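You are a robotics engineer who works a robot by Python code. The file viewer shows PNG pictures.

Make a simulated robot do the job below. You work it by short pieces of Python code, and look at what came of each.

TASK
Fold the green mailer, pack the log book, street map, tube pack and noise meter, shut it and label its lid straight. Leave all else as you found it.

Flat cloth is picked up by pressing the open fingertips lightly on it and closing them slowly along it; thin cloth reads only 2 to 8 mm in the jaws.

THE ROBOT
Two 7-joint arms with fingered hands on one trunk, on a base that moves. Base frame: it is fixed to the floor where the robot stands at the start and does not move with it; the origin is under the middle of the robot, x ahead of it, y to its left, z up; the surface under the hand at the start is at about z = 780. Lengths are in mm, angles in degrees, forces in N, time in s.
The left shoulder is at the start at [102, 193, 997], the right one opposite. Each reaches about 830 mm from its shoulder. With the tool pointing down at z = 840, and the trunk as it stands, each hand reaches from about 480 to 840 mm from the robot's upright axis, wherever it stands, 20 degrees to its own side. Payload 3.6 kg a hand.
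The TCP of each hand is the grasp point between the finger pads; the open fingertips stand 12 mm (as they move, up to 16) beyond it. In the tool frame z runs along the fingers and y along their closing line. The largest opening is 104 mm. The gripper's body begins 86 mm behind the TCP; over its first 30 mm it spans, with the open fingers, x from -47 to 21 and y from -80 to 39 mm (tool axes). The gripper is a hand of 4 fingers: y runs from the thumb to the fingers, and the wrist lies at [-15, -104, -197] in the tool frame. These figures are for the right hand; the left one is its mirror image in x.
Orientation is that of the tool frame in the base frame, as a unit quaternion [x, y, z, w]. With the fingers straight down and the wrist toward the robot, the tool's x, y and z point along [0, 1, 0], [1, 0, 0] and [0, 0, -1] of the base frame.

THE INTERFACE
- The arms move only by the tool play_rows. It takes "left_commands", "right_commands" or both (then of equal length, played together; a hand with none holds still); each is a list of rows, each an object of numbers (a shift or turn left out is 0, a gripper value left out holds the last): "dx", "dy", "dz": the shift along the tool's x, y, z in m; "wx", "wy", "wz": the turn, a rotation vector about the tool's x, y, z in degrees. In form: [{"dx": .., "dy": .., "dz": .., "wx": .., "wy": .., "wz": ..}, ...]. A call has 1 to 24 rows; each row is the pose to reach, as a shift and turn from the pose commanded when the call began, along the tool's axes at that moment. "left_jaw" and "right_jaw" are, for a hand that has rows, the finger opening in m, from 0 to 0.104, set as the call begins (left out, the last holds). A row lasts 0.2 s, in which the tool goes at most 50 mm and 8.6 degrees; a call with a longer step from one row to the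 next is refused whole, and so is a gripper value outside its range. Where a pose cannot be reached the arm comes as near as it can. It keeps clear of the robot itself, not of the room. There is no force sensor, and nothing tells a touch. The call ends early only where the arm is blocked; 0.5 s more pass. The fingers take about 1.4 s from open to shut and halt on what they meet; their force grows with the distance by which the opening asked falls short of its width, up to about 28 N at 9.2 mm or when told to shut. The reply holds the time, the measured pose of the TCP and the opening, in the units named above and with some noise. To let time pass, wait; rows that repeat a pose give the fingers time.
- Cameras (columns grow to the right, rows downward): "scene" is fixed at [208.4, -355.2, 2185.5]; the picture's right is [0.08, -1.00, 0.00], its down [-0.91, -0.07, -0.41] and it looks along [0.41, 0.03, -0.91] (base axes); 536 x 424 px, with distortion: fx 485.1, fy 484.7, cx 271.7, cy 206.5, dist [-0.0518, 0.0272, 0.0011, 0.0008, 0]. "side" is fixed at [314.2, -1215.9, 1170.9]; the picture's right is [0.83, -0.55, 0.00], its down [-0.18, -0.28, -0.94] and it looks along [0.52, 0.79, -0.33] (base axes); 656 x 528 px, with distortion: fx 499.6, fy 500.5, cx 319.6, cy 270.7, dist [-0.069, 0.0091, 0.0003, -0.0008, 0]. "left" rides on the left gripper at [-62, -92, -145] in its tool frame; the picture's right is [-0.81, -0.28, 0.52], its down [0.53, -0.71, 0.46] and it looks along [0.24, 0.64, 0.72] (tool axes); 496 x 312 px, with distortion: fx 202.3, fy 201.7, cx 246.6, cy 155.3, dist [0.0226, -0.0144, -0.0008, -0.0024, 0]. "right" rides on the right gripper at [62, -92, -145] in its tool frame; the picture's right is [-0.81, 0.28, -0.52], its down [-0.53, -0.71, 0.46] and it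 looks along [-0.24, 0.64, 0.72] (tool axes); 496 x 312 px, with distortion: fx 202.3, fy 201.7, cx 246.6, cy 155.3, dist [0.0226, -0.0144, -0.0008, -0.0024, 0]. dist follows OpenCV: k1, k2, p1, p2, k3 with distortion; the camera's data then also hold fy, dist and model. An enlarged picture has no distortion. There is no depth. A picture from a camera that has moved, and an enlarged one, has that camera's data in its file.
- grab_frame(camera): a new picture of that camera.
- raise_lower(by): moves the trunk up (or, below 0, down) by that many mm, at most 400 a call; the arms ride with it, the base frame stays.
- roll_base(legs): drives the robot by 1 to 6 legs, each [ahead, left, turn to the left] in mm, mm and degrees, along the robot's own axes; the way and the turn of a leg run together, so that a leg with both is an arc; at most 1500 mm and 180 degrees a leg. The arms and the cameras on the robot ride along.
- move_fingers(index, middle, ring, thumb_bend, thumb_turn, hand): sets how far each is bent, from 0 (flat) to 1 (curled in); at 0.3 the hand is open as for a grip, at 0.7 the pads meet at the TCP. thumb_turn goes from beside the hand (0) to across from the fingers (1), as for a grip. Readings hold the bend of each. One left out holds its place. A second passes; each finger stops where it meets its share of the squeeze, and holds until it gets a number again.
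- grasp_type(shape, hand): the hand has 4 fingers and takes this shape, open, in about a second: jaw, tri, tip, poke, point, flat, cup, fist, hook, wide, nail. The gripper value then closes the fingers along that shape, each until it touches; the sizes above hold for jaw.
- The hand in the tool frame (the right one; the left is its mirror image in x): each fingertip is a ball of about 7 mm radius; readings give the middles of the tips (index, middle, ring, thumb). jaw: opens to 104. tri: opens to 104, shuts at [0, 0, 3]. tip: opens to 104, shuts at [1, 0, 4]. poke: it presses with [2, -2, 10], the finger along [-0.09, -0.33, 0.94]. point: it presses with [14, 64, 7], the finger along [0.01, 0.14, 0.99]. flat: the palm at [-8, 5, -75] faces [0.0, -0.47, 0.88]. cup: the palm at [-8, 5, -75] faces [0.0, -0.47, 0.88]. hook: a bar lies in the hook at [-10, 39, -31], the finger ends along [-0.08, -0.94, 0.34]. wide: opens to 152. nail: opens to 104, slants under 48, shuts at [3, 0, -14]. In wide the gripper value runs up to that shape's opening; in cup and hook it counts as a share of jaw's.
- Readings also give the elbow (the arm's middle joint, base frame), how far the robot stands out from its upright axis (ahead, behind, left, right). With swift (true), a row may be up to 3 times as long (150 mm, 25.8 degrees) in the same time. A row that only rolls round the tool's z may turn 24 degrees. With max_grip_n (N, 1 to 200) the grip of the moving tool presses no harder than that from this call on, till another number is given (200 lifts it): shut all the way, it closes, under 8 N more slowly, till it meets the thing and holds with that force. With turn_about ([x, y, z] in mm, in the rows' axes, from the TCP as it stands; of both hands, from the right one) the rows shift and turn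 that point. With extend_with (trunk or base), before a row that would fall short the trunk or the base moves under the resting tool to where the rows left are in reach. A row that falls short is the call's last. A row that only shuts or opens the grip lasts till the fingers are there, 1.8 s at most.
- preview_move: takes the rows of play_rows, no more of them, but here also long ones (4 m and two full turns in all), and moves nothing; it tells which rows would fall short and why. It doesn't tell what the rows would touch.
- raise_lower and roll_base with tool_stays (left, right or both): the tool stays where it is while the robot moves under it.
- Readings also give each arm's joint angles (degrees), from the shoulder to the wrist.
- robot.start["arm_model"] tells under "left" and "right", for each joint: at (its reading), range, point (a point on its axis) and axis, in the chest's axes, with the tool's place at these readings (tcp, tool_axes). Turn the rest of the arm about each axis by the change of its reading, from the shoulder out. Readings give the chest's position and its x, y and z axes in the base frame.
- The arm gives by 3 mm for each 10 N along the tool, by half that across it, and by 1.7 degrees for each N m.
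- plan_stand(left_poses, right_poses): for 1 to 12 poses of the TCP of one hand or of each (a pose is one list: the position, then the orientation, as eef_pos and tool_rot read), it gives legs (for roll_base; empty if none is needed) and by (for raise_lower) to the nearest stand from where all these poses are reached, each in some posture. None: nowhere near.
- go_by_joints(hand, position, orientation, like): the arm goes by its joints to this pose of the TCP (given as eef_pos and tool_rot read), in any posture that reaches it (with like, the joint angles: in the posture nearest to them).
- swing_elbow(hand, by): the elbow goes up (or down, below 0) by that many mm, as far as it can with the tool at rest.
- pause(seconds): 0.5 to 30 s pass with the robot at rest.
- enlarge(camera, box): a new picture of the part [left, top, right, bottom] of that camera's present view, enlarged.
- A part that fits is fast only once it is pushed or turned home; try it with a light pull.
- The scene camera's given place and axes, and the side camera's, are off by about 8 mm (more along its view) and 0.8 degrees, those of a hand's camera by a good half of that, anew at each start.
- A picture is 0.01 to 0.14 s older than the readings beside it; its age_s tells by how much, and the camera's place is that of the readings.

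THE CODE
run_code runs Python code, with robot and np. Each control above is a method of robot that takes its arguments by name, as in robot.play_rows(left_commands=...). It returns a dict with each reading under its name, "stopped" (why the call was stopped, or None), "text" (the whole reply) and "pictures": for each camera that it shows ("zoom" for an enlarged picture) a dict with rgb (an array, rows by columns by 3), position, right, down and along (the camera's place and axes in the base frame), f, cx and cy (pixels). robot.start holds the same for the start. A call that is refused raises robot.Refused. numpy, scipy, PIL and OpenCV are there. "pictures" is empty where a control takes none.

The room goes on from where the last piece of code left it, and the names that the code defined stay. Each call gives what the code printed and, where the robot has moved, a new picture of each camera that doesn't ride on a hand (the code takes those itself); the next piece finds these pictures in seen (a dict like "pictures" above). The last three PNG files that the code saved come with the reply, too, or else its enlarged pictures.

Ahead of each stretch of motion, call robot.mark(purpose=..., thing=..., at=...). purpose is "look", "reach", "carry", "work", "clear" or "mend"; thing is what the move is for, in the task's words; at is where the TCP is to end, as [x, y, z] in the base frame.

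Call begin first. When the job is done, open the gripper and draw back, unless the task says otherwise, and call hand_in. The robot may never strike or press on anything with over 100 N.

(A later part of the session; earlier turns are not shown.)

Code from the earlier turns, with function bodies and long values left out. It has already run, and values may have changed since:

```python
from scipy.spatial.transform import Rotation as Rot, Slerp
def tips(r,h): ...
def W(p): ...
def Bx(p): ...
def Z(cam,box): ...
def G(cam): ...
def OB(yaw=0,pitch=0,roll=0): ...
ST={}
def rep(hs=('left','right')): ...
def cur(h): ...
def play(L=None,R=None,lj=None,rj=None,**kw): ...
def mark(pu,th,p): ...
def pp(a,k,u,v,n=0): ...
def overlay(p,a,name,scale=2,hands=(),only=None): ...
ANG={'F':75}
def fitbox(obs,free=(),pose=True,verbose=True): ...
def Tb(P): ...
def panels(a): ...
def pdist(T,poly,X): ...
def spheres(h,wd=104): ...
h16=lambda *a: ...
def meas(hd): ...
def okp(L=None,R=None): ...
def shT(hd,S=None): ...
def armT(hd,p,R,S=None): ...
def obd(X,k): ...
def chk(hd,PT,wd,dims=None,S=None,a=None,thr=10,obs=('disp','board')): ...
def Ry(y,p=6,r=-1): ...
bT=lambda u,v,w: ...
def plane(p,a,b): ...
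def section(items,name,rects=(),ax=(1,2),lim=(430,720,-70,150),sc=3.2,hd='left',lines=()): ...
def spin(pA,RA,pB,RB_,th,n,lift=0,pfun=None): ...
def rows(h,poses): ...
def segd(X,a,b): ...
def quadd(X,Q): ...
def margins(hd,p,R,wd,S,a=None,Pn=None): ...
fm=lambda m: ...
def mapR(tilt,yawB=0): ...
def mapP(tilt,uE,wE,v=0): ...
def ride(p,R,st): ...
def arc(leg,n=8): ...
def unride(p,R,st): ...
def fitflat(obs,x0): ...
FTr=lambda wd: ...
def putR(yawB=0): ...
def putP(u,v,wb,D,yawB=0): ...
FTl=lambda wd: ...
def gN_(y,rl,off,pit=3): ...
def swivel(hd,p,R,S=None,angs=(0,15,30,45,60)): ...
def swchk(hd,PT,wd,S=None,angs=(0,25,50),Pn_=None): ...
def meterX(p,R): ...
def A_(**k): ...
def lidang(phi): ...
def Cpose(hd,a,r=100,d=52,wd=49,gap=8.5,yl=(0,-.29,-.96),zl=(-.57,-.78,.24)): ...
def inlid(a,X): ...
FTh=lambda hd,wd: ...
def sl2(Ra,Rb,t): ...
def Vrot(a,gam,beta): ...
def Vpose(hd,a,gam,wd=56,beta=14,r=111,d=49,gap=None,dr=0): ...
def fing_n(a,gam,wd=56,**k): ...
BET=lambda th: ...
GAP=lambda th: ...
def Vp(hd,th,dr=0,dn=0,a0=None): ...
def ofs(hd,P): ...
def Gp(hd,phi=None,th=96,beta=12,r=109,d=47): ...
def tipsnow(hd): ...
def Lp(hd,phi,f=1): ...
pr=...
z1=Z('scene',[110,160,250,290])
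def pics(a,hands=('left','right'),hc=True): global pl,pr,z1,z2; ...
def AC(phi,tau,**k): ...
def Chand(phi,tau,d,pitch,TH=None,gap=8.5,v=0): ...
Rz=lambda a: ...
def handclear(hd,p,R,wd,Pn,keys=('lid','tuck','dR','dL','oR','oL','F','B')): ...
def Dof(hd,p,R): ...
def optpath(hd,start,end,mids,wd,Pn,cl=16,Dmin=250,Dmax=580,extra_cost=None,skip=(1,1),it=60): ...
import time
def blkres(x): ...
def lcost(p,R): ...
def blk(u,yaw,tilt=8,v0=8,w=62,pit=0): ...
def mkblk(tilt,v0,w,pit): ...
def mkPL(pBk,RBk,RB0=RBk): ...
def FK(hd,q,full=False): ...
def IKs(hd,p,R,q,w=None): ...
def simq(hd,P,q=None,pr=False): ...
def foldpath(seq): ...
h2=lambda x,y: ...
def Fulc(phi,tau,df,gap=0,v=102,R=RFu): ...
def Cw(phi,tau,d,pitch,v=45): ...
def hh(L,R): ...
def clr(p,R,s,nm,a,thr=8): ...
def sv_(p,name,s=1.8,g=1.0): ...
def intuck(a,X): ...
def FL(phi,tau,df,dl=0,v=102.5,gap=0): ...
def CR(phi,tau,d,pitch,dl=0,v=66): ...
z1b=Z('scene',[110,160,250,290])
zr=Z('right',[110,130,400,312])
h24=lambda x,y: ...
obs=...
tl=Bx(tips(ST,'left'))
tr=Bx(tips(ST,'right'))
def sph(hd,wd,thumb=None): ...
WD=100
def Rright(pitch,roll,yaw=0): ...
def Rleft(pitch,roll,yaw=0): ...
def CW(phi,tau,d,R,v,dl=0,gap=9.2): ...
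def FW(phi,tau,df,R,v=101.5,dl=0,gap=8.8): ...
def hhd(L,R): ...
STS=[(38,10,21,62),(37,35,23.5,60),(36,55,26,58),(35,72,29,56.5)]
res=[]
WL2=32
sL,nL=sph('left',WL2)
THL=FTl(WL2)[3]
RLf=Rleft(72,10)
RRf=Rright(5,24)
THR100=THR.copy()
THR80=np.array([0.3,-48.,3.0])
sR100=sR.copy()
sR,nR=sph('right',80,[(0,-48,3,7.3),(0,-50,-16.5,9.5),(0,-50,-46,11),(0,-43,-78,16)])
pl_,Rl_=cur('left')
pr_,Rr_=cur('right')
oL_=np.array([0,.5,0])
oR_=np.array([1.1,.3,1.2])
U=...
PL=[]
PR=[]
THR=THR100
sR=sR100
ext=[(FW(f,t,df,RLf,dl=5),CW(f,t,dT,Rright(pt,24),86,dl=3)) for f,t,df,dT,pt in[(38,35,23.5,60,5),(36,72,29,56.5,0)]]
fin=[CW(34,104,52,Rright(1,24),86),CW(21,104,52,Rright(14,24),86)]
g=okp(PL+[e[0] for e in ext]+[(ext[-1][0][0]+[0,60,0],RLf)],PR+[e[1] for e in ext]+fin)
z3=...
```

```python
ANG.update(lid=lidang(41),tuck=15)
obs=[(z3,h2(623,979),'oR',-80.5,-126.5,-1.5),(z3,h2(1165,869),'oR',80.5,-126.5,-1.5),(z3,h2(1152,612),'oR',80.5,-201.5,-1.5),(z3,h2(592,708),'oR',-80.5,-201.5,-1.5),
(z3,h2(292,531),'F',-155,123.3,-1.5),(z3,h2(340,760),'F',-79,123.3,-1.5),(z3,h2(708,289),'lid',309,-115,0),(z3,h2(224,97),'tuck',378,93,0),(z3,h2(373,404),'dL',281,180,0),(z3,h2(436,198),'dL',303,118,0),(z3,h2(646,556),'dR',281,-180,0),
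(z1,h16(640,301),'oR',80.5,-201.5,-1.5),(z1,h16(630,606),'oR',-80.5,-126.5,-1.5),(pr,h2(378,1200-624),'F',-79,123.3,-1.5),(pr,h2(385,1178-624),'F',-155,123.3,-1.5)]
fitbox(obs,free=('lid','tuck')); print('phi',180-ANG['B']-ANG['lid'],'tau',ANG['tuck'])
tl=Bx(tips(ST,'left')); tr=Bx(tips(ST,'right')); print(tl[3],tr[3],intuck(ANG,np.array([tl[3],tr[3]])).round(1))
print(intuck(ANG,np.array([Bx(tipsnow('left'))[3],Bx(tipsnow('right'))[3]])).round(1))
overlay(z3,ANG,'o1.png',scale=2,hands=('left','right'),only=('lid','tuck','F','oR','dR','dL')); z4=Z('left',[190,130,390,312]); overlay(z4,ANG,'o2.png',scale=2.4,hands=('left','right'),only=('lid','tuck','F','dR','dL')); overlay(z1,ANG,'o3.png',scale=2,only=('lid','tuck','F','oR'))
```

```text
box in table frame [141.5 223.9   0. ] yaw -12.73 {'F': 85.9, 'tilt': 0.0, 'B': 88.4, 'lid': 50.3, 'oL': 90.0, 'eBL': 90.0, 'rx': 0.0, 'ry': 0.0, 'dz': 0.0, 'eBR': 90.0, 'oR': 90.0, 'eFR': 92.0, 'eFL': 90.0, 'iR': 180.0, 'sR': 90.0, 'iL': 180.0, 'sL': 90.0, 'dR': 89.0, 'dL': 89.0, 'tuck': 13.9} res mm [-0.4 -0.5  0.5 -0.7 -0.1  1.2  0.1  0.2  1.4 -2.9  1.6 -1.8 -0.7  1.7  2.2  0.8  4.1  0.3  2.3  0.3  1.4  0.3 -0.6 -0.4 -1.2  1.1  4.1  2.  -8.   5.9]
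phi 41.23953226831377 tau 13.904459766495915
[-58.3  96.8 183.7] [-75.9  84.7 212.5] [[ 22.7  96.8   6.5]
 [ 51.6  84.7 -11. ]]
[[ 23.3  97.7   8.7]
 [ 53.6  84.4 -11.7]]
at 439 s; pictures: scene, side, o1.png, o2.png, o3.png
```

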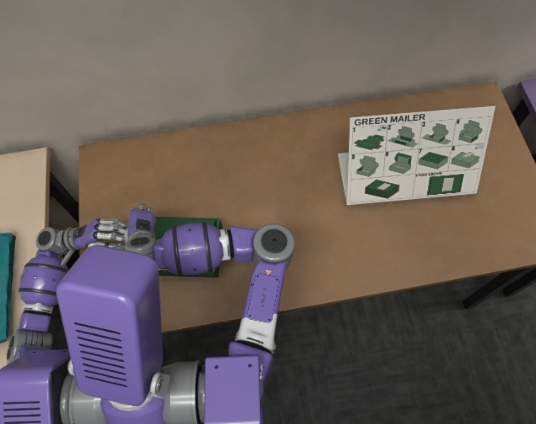

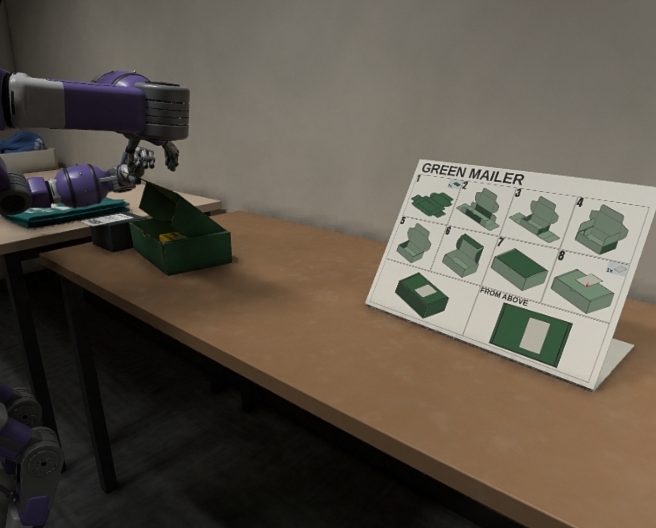

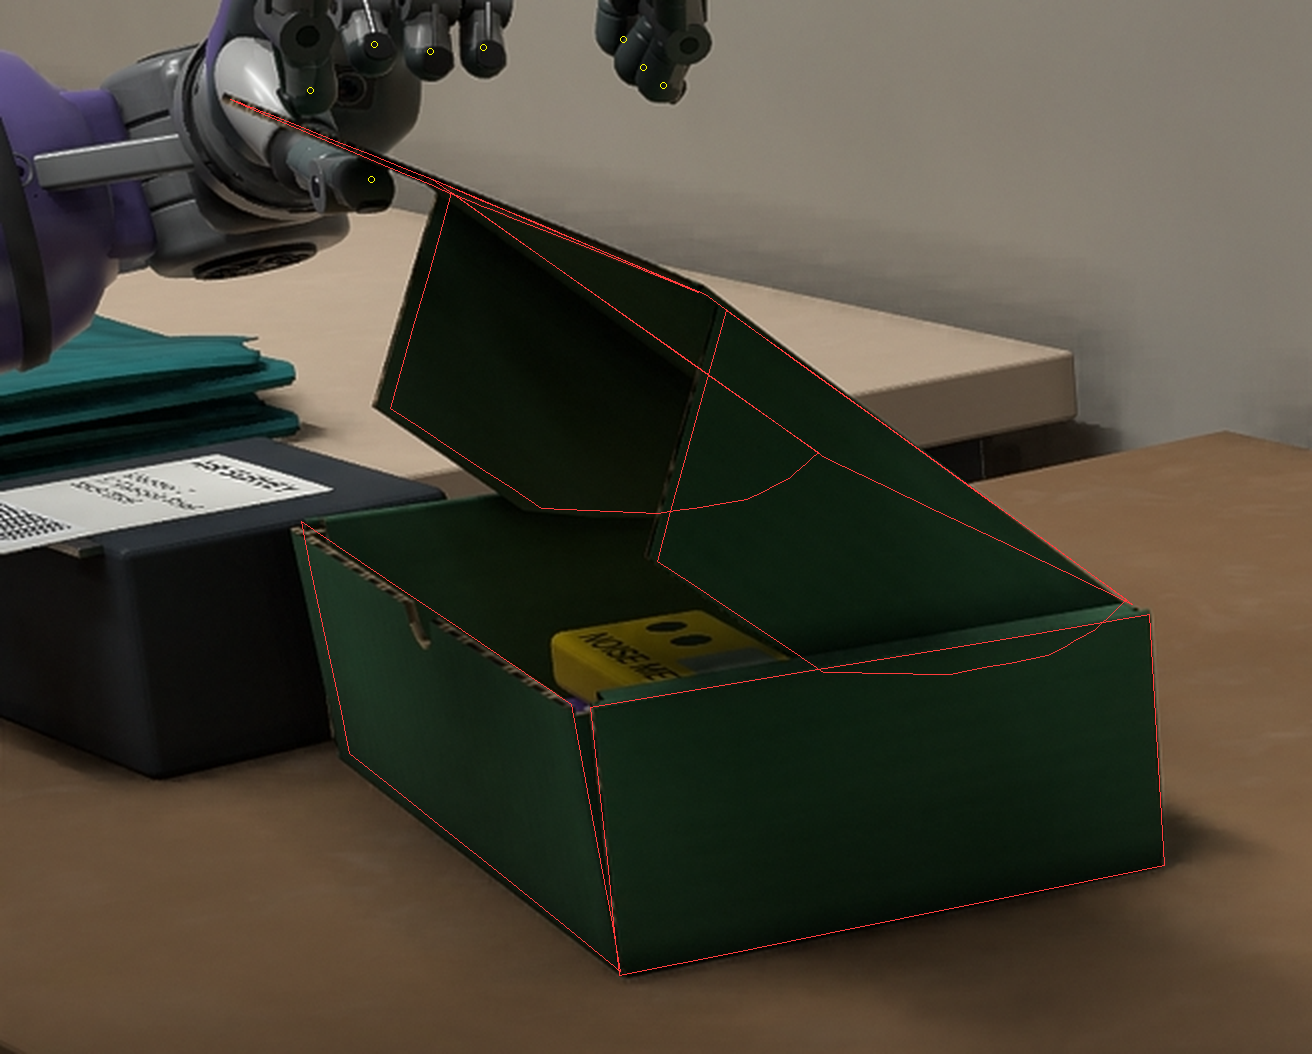

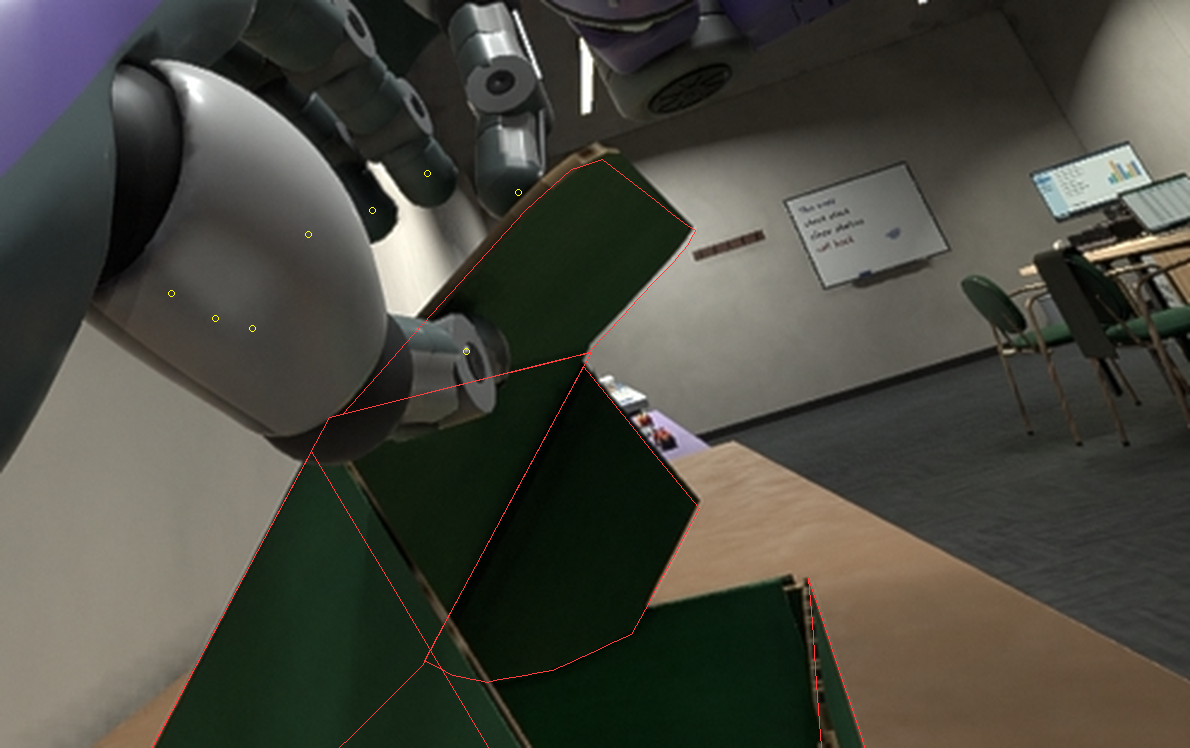

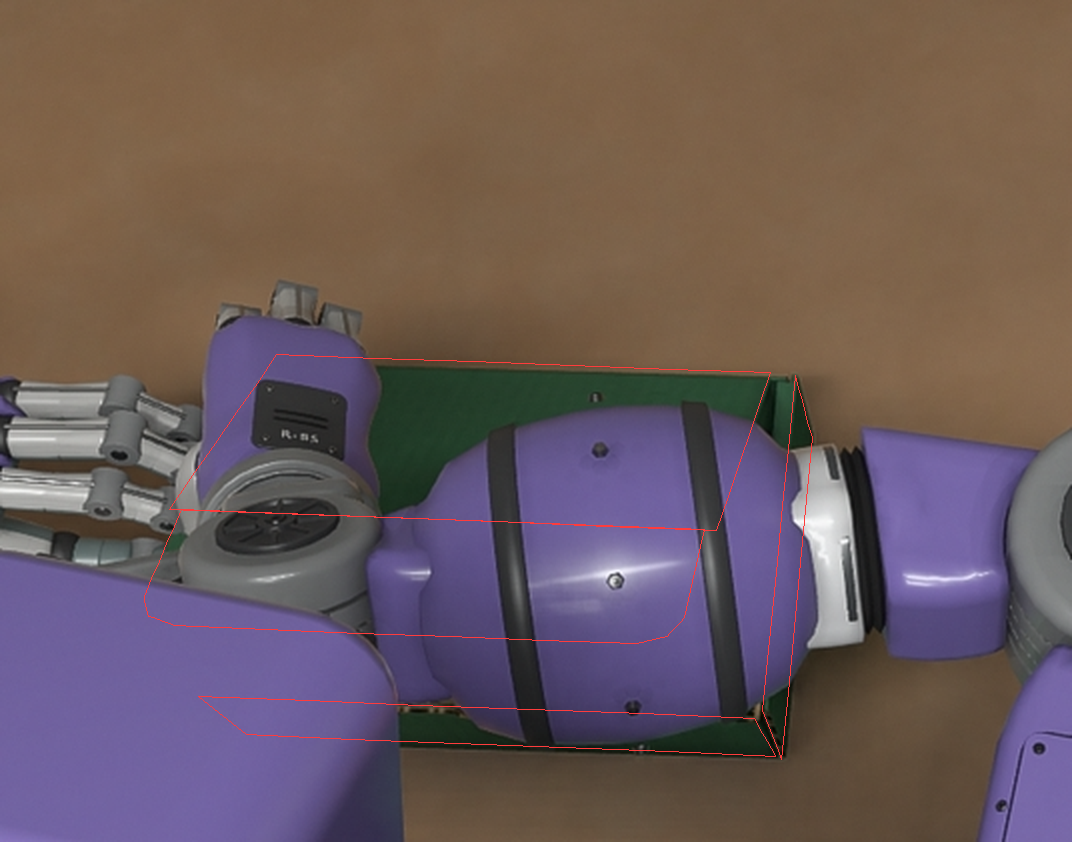

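```python
obs2=obs[:8]+[(z3,h2(373,404),'dL',282.5,180,0),(z3,h2(436,198),'dL',304,118,0),(z3,h2(646,556),'dR',282.5,-180,0),(z1,h2(799,377),'oR',80.5,-201.5,-1.5),(z1,h2(786,757),'oR',-80.5,-126.5,-1.5),(z1,h2(378,367),'lid',154.5,68,-1.5),(z1,h2(400,747),'F',-79,52,-1.5),(z4,h24(697,499),'dR',282.5,-180,0),(z4,h24(806,578),'F',-155,-123.3,-1.5)]
fitbox(obs2,free=('lid','tuck')); print('phi',180-ANG['B']-ANG['lid'],'tau',ANG['tuck'])
tl=Bx(tips(ST,'left')); tr=Bx(tips(ST,'right')); print(intuck(ANG,np.array([tl[3],tr[3]])).round(1))
pl_,Rl_=cur('left'); pr_,Rr_=cur('right'); print('cmd',intuck(ANG,np.array([pl_+Rl_.apply(THL),pr_+Rr_.apply(THR80)])).round(1))
THR=THR100; sR=sR100
F3=[(41,17,22,98.5,2.5,61,1.5,5),(40.6,26,23,98.5,5,60.5,3.5,5),(40.2,36,24,98.5,6.5,60,4.5,5),(39.8,46,25.3,98.5,7,59.3,5,4.5),(39.3,56,26.6,98.5,7.5,58.5,5.5,4)]
F4=[(38.6,65,28,98.5,8,57.7,6,2.5),(38,73,29.3,98.5,8,57,6,0)]
def mk(F):
    L=[];R=[]
    for f,t,df,vl,dl,dT,dr,pt in F:
        p,Rr=FW(f,t,df,RLf,vl,dl); L.append((p+oL_,Rr)); p,Rr=CW(f,t,dT,Rright(pt,24),86,dr,gap=np.interp(t-f-pt,[-20,10],[10.2,8.8])); R.append((p+oR_,Rr))
    return L,R
PL,PR=mk(F3+F4); print(pl_.round(1),[p.round(1).tolist() for p,R in PL]); print(pr_.round(1),[p.round(1).tolist() for p,R in PR])
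for (f,t,df,*_),L,R in zip(F3+F4,PL,PR): print(f,t,hh(L,R),clr(*FW(f,t,df,RLf,98.5),sL,nL,AC(f,t),9),'|',clr(*R,sR,nR,AC(f,t),6),round((obd(Tb(W(L[0]+L[1].apply(sL[:,:3]))),'disp')-sL[:,3]).min()))
okp(PL,PR)
```

```text
box in table frame [140.3 223.7   0. ] yaw -12.01 {'F': 85.9, 'tilt': 0.0, 'B': 88.4, 'lid': 50.0, 'oL': 90.0, 'eBL': 90.0, 'rx': 0.0, 'ry': 0.0, 'dz': 0.0, 'eBR': 90.0, 'oR': 90.0, 'eFR': 92.0, 'eFL': 90.0, 'iR': 180.0, 'sR': 90.0, 'iL': 180.0, 'sL': 90.0, 'dR': 89.0, 'dL': 89.0, 'tuck': 13.9} res mm [ 0.6 -0.2  0.7 -0.9  0.   1.   1.2  0.5 -1.1 -2.2 -0.8 -0.9  0.4  1.1  0.7  0.3  0.4 -0.8 -0.7 -0.6  1.1 -1.  -0.7 -1.2  1.   0.9 -1.2 -3.6  0.4  0.5  2.2
  0.1  2.7 -0.7]
phi 41.5157101629658 tau 13.917536558184395
[[ 20.8  98.    6.3]
 [ 49.8  86.1 -11.1]]
cmd [[ 20.1 100.   11.7]
 [ 51.7  84.5 -11.4]]
[-53.7  95.5 201.5] [[-54.0, 94.6, 204.7], [-55.2, 94.6, 202.8], [-56.8, 94.6, 199.3], [-58.4, 94.6, 194.5], [-59.4, 94.6, 189.1], [-60.2, 94.6, 183.4], [-60.0, 94.6, 177.8]]
[-27.7  80.6 220. ] [[-29.5, 83.0, 219.2], [-34.9, 83.0, 207.4], [-38.2, 83.0, 194.4], [-38.7, 83.2, 181.3], [-37.1, 83.4, 168.4], [-34.1, 84.0, 156.1], [-30.3, 85.0, 145.3]]
41 17 ix0/th0:15 tuck/th:-2.0 | tuck/th:1.3 43
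40.6 26 ix0/th1:19 tuck/th:-2.0 | tuck/th:-0.8 41
40.2 36 rg0/ix1:21 tuck/th:-2.0 | tuck/th:-2.4 38
39.8 46 rg0/ix2:18 tuck/th:-1.9 | tuck/th:-3.7 34
39.3 56 ix0/th2:17 tuck/th:-1.8 | tuck/th:-4.8 29
38.6 65 ix0/th2:13 tuck/th:-1.7 | tuck/th:-5.5 24
38 73 ix0/th2:9 lid/md:8.7 tuck/th:-1.5 tuck/md:8.7 dL/th:7.0 | lid/md:5.4 lid/rg:2.1 tuck/th:-5.7 19
['every row is in reach']
at 439 s; pictures: scene, side
```

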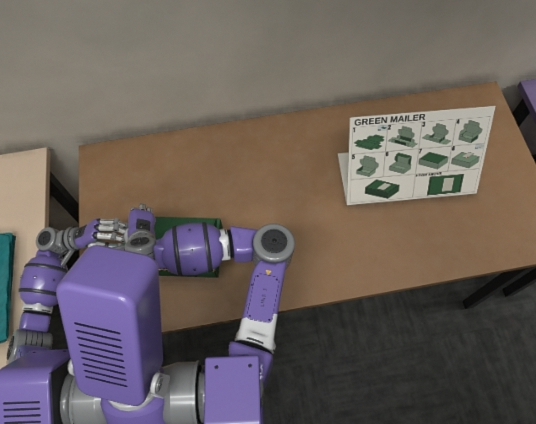

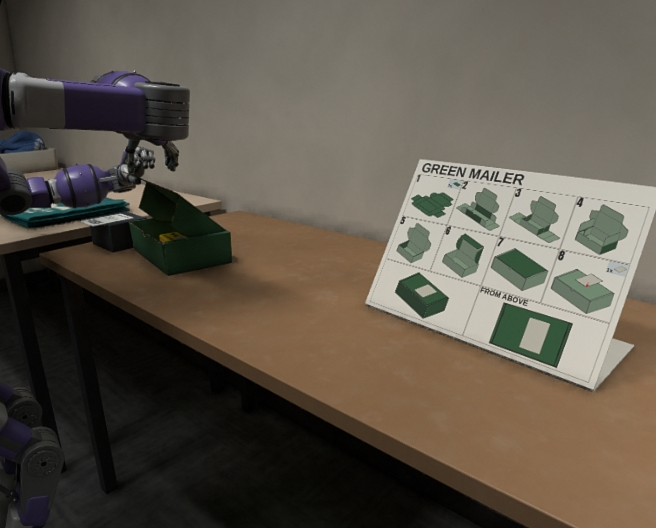

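```python
F3=[(41.2,17,21,99,2,60.5,1.5,5),(40.8,26,22.2,99,5,60.3,3.5,5),(40.3,36,23.5,99,6.5,60,4.5,5),(39.8,46,25,99,7,59.3,5,4.5),(39.3,56,26.4,99,7.5,58.5,5.5,4)]
PL,PR=mk(F3)
mark('work','tuck of the green mailer lid',PR[-1][0])
r=play(L=PL,R=PR,rj=WD); time.sleep(.8); rep(); print(ST['left_fingertips'],ST['right_fingertips'])
def look(a):
    global z1,z3,z4,pr
    z1=Z('scene',[110,160,250,290]); z3=Z('side',[105,160,240,285]); z4=Z('left',[190,130,390,312]); pr=G('right')
    k=('lid','tuck','F','oR','dR','dL')
    for p,nme,s in((z3,'o1.png',2),(z4,'o2.png',2.4),(z1,'o3.png',2)):
        q=dict(p); q['rgb']=np.clip(255*(p['rgb']/255.)**.65,0,255).astype(np.uint8); overlay(q,a,nme,scale=s,hands=('left','right'),only=k)
look(AC(39.3,56))
```

```text
left tcp [-58.   93.3 186.1] err [ 1.1 -1.7 -3.1] rot err [-0.1 -0.1 -0.4] w 34.0 jaw q [ 50.  32. -16.  79. 144. -83. -78.] el [-340.  310.  149.]
   tips [[-60.3, 82.2, 207.9], [-44.3, 82.5, 204.6], [-27.9, 85.2, 204.3], [-59.3, 99.4, 156.2]]
right tcp [-39.8  83.2 168.5] err [-2.7 -0.2  0.1] rot err [0.5 0.5 0.4] w 103.7 wide q [106.  20. -89. 118.  34. -82. 114.] el [-122. -295.  331.]
   tips [[16.2, 88.8, 170.4], [15.7, 74.2, 163.2], [17.6, 56.9, 160.1], [-99.3, 87.7, 165.1]]
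t 440.1 base [180.5, -91.4, 7.3] chest [-456.9  -47.2  400.1]
[[-5.9, 23.5, 4.1], [10.4, 22.9, 3.9], [26.6, 24.4, 0.4], [3.9, -30.1, 3.3]] [[5.7, 55.9, 3.9], [-10.5, 55.4, 4.3], [-27.6, 57.4, 0.1], [2.9, -59.6, 1.5]]
at 442 s; pictures: scene, side, o1.png, o2.png, o3.png
```

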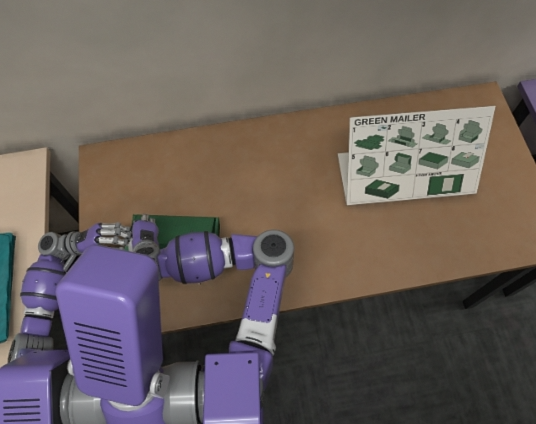

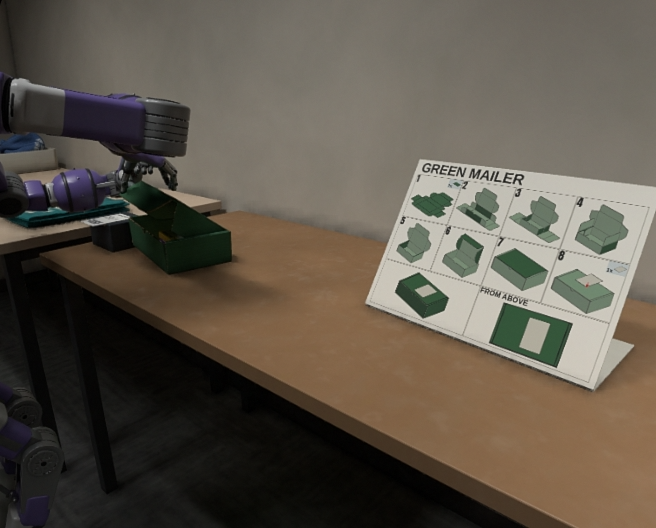

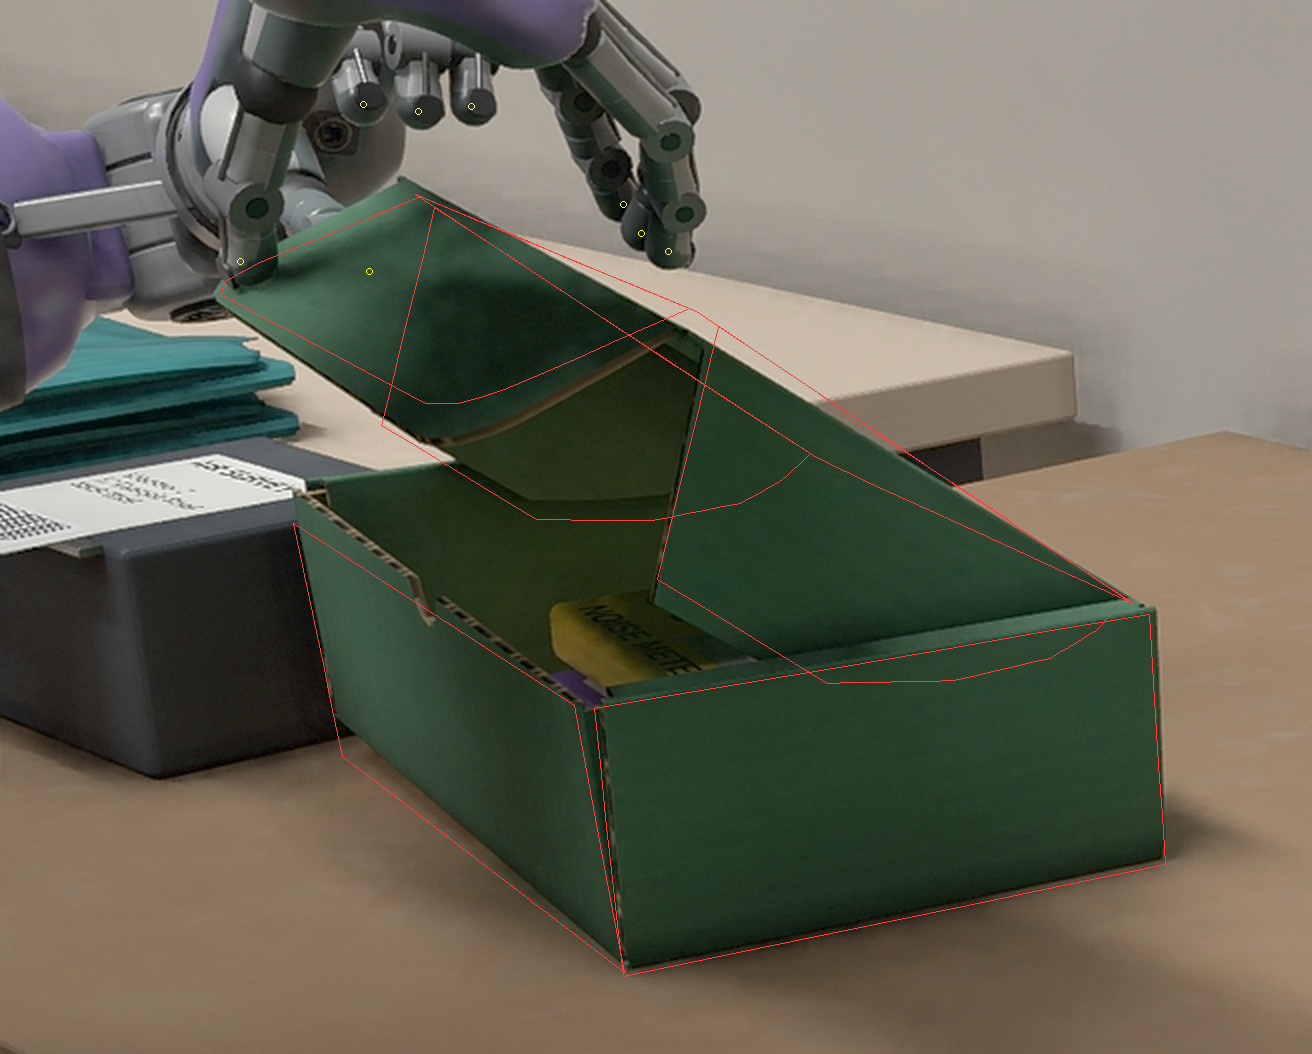

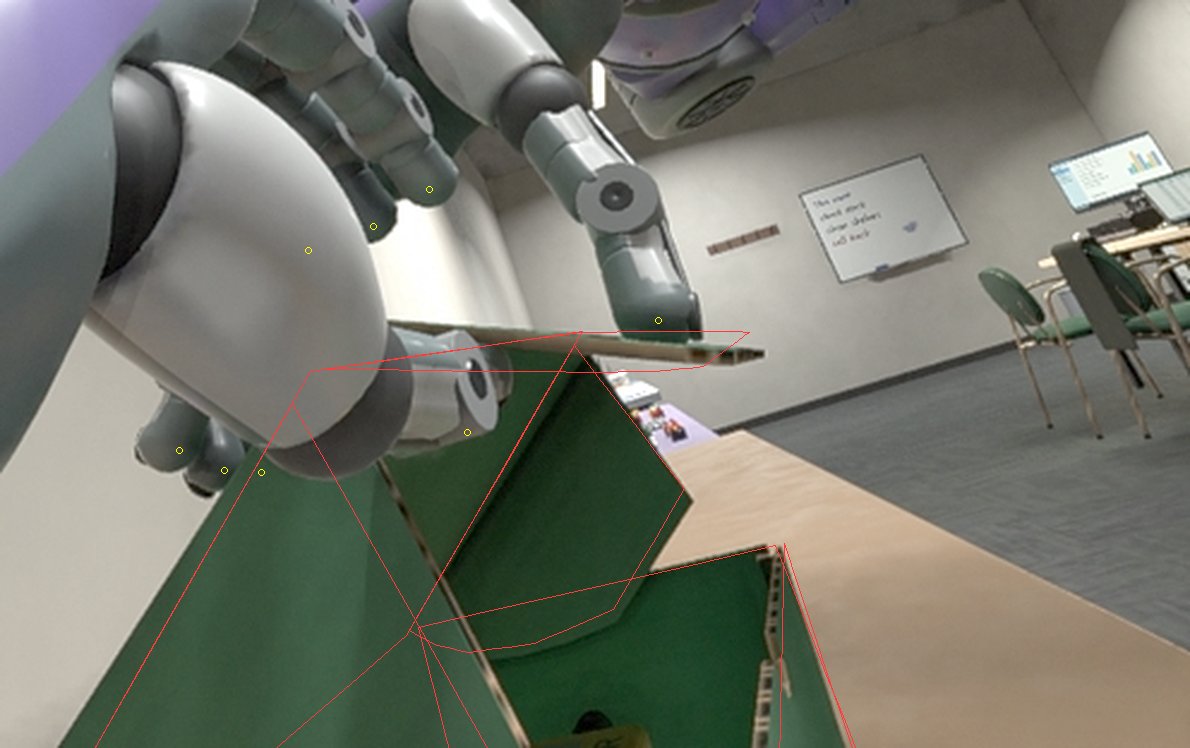

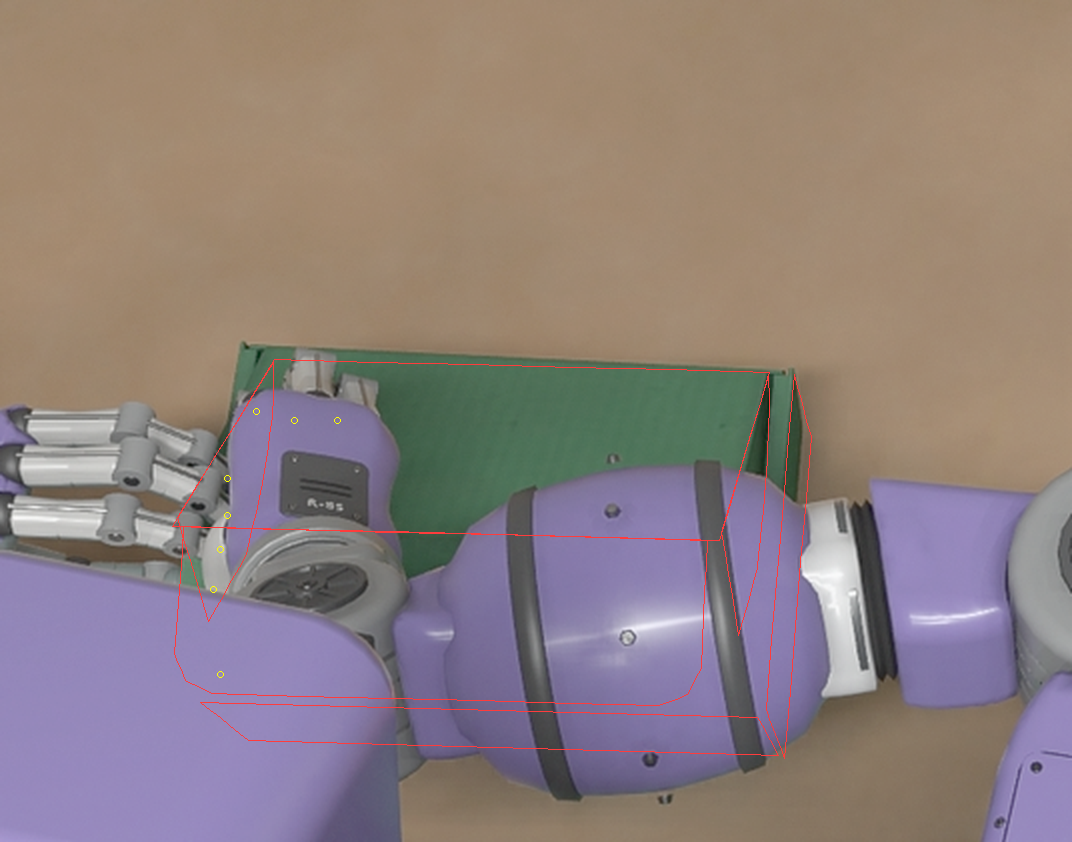

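```python
ANG.update(lid=lidang(36),tuck=58)
obs=[(z3,h2(627,970),'oR',-80.5,-126.5,-1.5),(z3,h2(1163,857),'oR',80.5,-126.5,-1.5),(z3,h2(1155,607),'oR',80.5,-201.5,-1.5),(z3,h2(604,704),'oR',-80.5,-201.5,-1.5),
(z3,h2(292,491),'F',-155,123.3,-1.5),(z3,h2(338,724),'F',-79,123.3,-1.5),(z3,h2(680,326),'lid',309,-115,0),(z3,h2(402,177),'lid',309,115,-1.5),(z3,h2(215,296),'tuck',378,93,-1.5),(z3,h2(425,441),'tuck',378,-90,0),(z3,h2(652,600),'dR',282.5,-180,0),
(z1,h2(794,370),'oR',80.5,-201.5,-1.5),(z1,h2(243,342),'oL',80.5,201.5,-1.5),(z4,h24(693,500),'dR',282.5,-180,0),(z4,h24(779,546),'F',-155,-123.3,-1.5),(z4,h24(764,354),'tuck',378,-93,0)]
fitbox(obs,free=('lid','tuck','rx','ry','dz')); print('phi',180-ANG['B']-ANG['lid'],'tau',ANG['tuck'])
pl_,Rl_=cur('left'); pr_,Rr_=cur('right'); print('cmd',intuck(ANG,np.array([pl_+Rl_.apply(THL),pr_+Rr_.apply(THR)])).round(1),(pl_+Rl_.apply(THL)).round(1),(pr_+Rr_.apply(THR)).round(1))
print('now',intuck(ANG,np.array([np.mean([Bx(tipsnow(hd))[3] for _ in range(3)],axis=0) for hd in('left','right')])).round(1)); print(inlid(ANG,Bx(tipsnow('right'))).round(1))
look(ANG)
```

```text
box in table frame [144.1 227.5   0. ] yaw -12.14 {'F': 85.9, 'tilt': 0.0, 'B': 88.4, 'lid': 55.2, 'oL': 90.0, 'eBL': 90.0, 'rx': 2.2, 'ry': -0.5, 'dz': 6.1, 'eBR': 90.0, 'oR': 90.0, 'eFR': 92.0, 'eFL': 90.0, 'iR': 180.0, 'sR': 90.0, 'iL': 180.0, 'sL': 90.0, 'dR': 89.0, 'dL': 89.0, 'tuck': 57.0} res mm [ 0.4  0.   1.6 -0.8  0.3  0.1 -0.7  0.5 -0.2 -0.3  0.5 -1.1  2.2  2.3  1.9  0.9  0.   0.7 -1.3 -0.8 -0.6 -1.4  0.2 -0.6 -2.2  1.5  0.3 -0.8  1.8 -0.9  0.2
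  0.6]
phi 36.346190456256785 tau 57.01012383096523
cmd [[ 24.6 101.    3.5]
 [ 54.6  87.6  -4.8]] [-66.6  94.8 166.2] [-97.6  81.6 162.6]
now [[ 25.3 100.8   2.3]
 [ 57.1  86.3  -6.3]]
[[101.3  90.9 -28.6]
 [ 97.4  74.6 -23.6]
 [ 95.1  57.4 -22.4]
 [190.9  86.3  44.4]]
at 442 s; pictures: scene, side, o1.png, o2.png, o3.png
```

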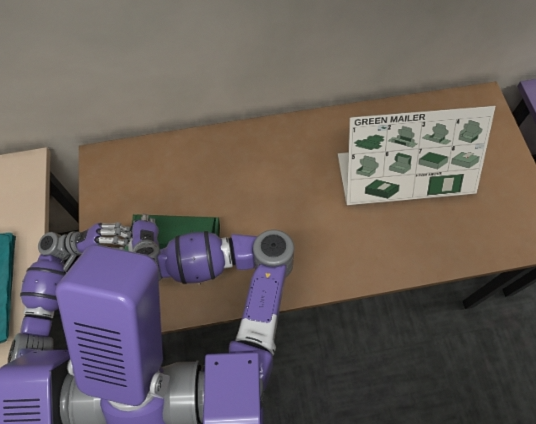

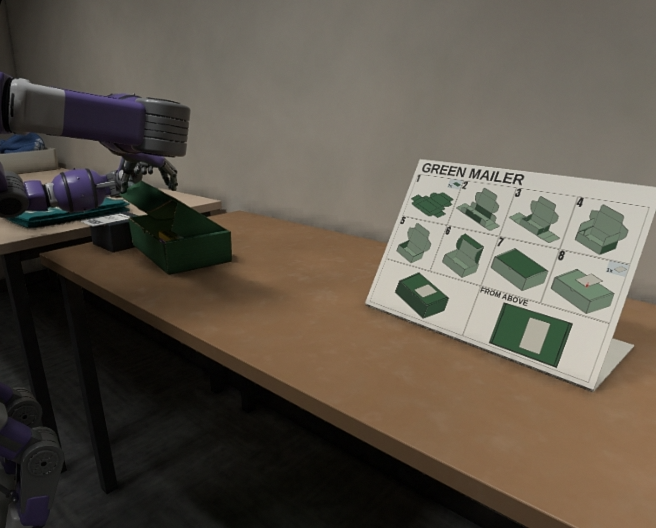

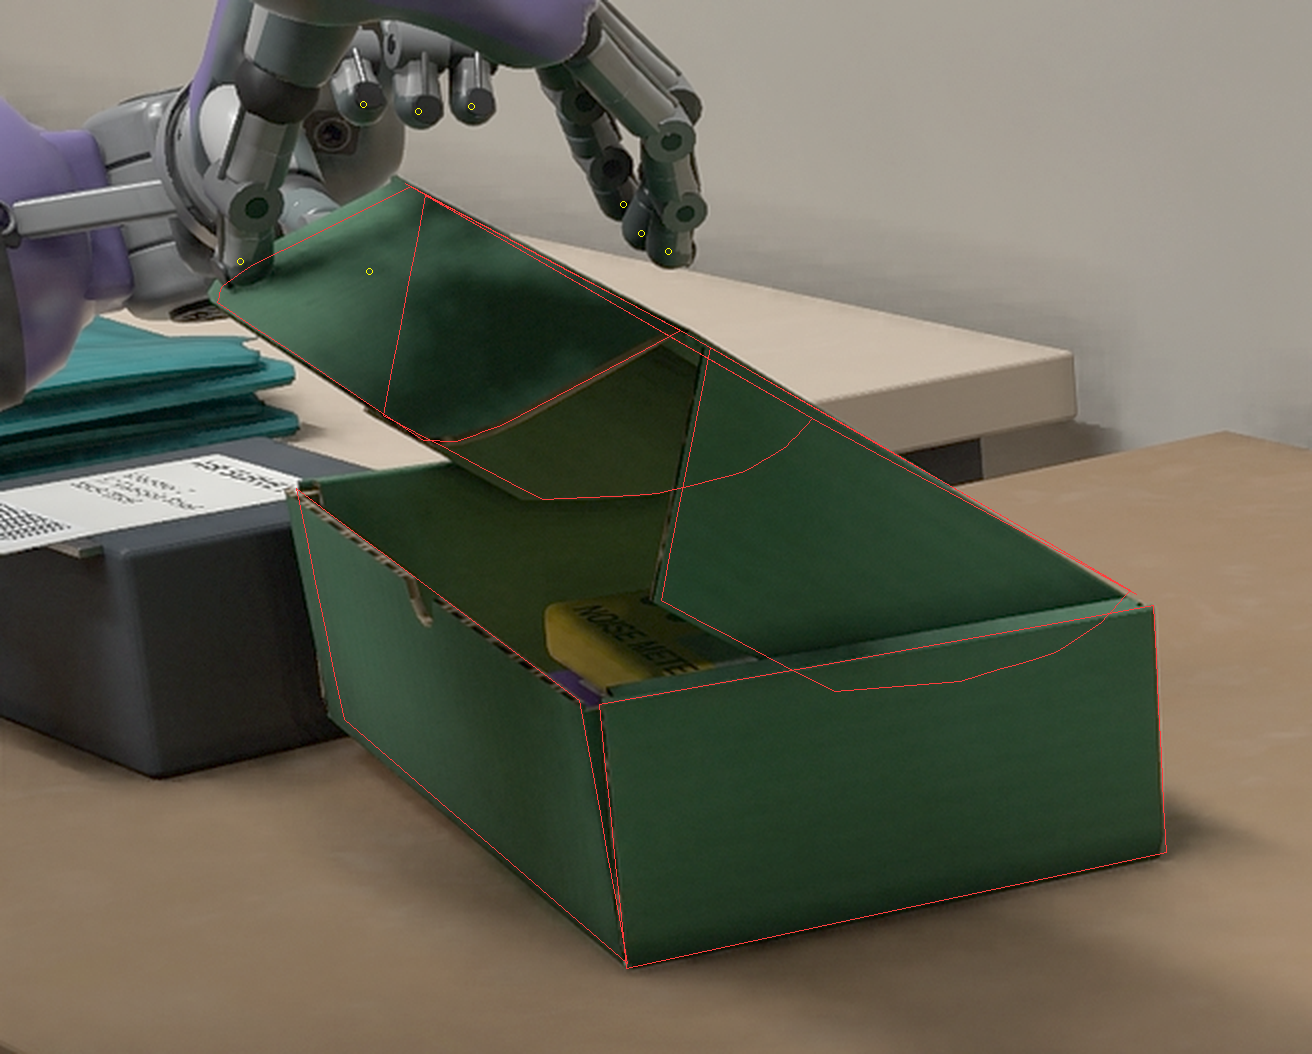

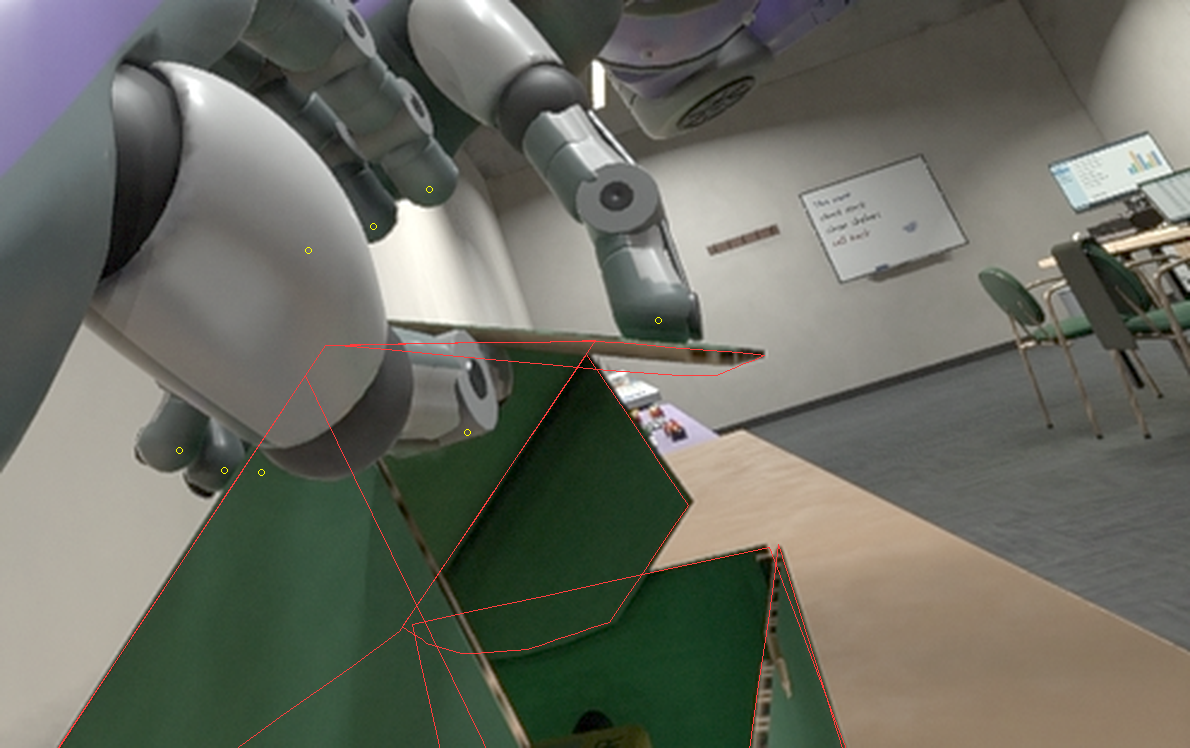

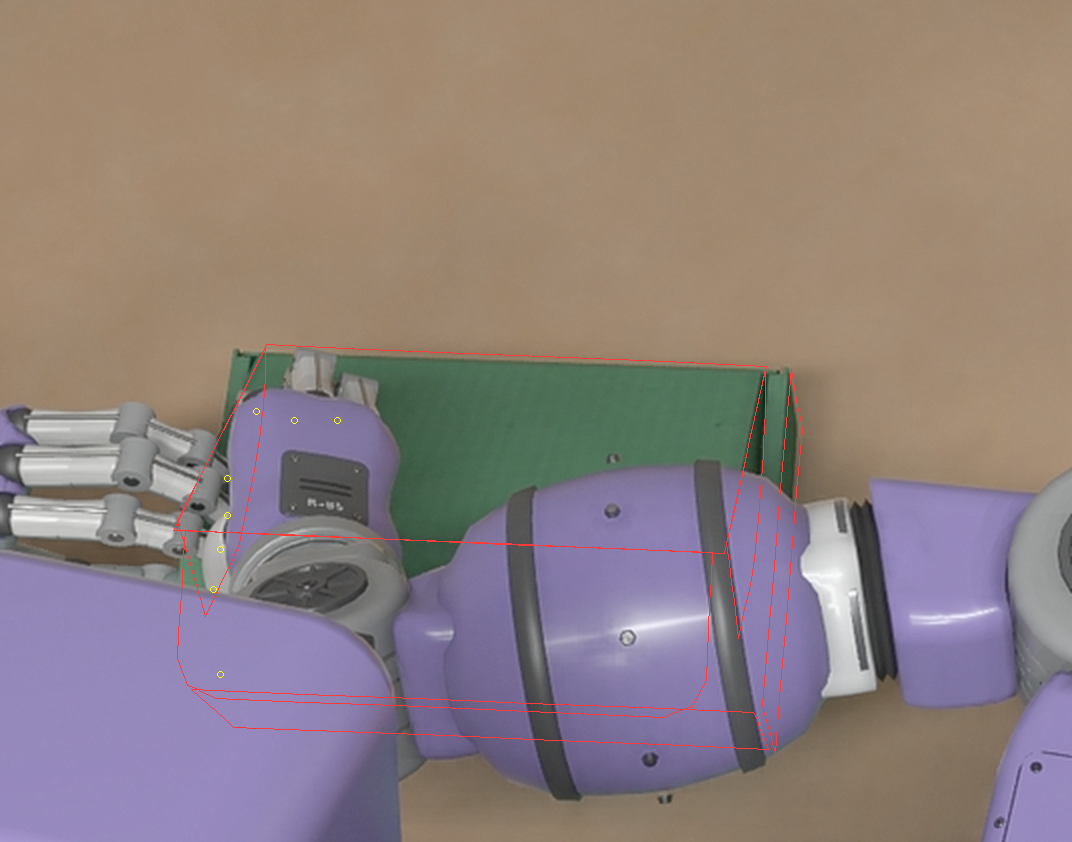

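```python
Atilt=dict(ANG); ANG.update(rx=0,ry=0,dz=0)
FTR=np.array([[5.8,56.5,3.9],[-10.8,56,4.2],[-27.6,57.4,0.1]])
def AT(f,t,s): return AC(f,t,rx=Atilt['rx']*s,ry=Atilt['ry']*s,dz=(Atilt['dz']-1.0)*s+1.0*(s>0)*s)
F5=[(36.3,60,.6,25.1,54.4,3),(36.2,64,.25,25.8,54.1,1.5),(36,69,0,26.7,53.8,0),(35.6,74.5,0,27.7,53.5,-2)]
PL=[];PR=[]
for f,t,s_,df,dT,pt in F5:
    a=AT(f,t,s_); RR=Rz(-.1)*Rright(pt,24)
    PL.append((pp(a,'tuck',309+df,101,3.5)-Rl_.apply(THL),Rl_)); PR.append((pp(a,'tuck',309+dT,87.6,-4.8)-RR.apply(THR),RR))
    print(PL[-1][0].round(1),PR[-1][0].round(1),inlid(a,PR[-1][0]+[-2.5,0,0]+RR.apply(FTR)).round(1).tolist(),hh(PL[-1],PR[-1]),round((obd(Tb(W(PL[-1][0]+Rl_.apply(sL[:,:3]))),'disp')-sL[:,3]).min()))
print(pl_,pr_); sp=PL[-1][0]+Rl_.apply(sL[:,:3]); d=obd(Tb(W(sp)),'disp')-sL[:,3]; print(nL[d.argmin()],Tb(W(sp))[d.argmin()], Tb(W(sp))[nL.index('wrist')]); okp(PL,PR)
```

```text
[-61.6  92.9 184. ] [-38.6  81.4 161.3] [[99.4, 90.7, -26.0], [95.8, 75.5, -20.3], [93.4, 58.4, -18.8]] ix0/th2:16 25
[-60.9  95.1 178.6] [-36.5  84.2 153.2] [[94.5, 91.8, -22.1], [90.8, 76.7, -16.3], [88.1, 59.6, -14.7]] ix0/th2:14 21
[-60.2  96.6 173.5] [-34.1  86.2 144.9] [[88.5, 93.0, -17.9], [84.8, 78.0, -11.9], [81.9, 60.9, -10.2]] ix0/th2:12 18
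[-59.7  96.6 170. ] [-31.6  87.  137.6] [[81.2, 94.6, -12.5], [77.6, 79.6, -6.4], [74.5, 62.6, -4.8]] ix0/th2:9 15
[-62.4  90.4 189.2] [-40.3  78.8 168.4]
wrist [159.8 547.4 129.9] [159.8 547.4 129.9]
['every row is in reach']
at 442 s; pictures: scene, side
```

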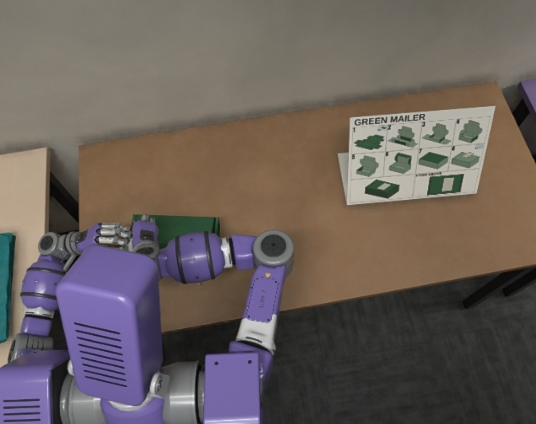

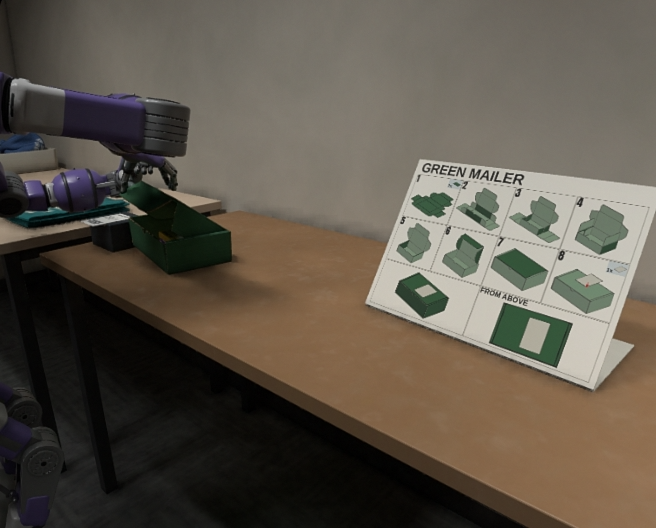

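```python
F5=[(36.3,60,.6,25.1,54.4,3.3,.6),(36.2,64,.25,25.8,54.1,2.3,1.2),(36,69,0,26.7,53.8,1.2,1.8),(35.6,74.5,0,27.7,53.5,0,2.4)]
PL=[];PR=[]
for f,t,s_,df,dT,pt,dp in F5:
    a=AT(f,t,s_); RR=Rz(-.1)*Rright(pt,24); RL_=Rot.from_euler('x',dp,degrees=True).inv()*Rl_ if False else Rl_*Rot.from_euler('x',dp,degrees=True)
    PL.append((pp(a,'tuck',309+df,101,3.5)-RL_.apply(THL),RL_)); PR.append((pp(a,'tuck',309+dT,87.6,-4.8)-RR.apply(THR),RR))
dsp=round((obd(Tb(W(PL[-1][0]+RL_.apply(sL[:,:3]))),'disp')-sL[:,3]).min()); print(dsp,hh(PL[-1],PR[-1]),inlid(a,PR[-1][0]+[-2.5,0,0]+RR.apply(FTR)).round(1).tolist())
if dsp>=15 and okp(PL,PR):
    mark('work','tuck of the green mailer lid',PR[-1][0])
    r=play(L=PL,R=PR); time.sleep(1.0); rep(); print(ST['left_fingertips'],ST['right_fingertips'])
    look(AC(35.6,74.5))
```

```text
22 ix0/th2:9 [[83.2, 93.0, -15.5], [79.6, 78.0, -9.5], [76.7, 60.9, -7.7]]
['every row is in reach']
left tcp [-57.9  95.3 168.7] err [ 1.8 -0.3 -1.1] rot err [-0.3 -0.2  0.2] w 30.0 jaw q [ 51.  32. -17.  75. 142. -85. -80.] el [-335.  309.  155.]
   tips [[-60.1, 83.4, 190.1], [-44.2, 83.9, 186.8], [-27.8, 86.7, 186.6], [-61.7, 100.3, 147.9]]
right tcp [-34.9  87.5 141.4] err [-3.2  1.3  2. ] rot err [0.4 0.8 0.4] w 104.0 wide q [104.  20. -90. 112.  36. -76. 111.] el [-128. -297.  321.]
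   tips [[21.0, 94.5, 139.4], [20.4, 79.9, 132.4], [22.5, 62.6, 129.1], [-93.7, 85.3, 140.9]]
t 442.8 base [180.6, -91.4, 7.3] chest [-460.1  -51.7  401.3]
[[-5.9, 23.5, 4.1], [10.4, 22.9, 3.9], [26.6, 24.4, 0.4], [-0.2, -21.6, 2.6]] [[5.7, 55.9, 3.9], [-10.5, 55.4, 4.3], [-27.6, 57.4, 0.1], [-2.3, -58.8, 0.4]]
at 443 s; pictures: scene, side, o1.png, o2.png, o3.png
```

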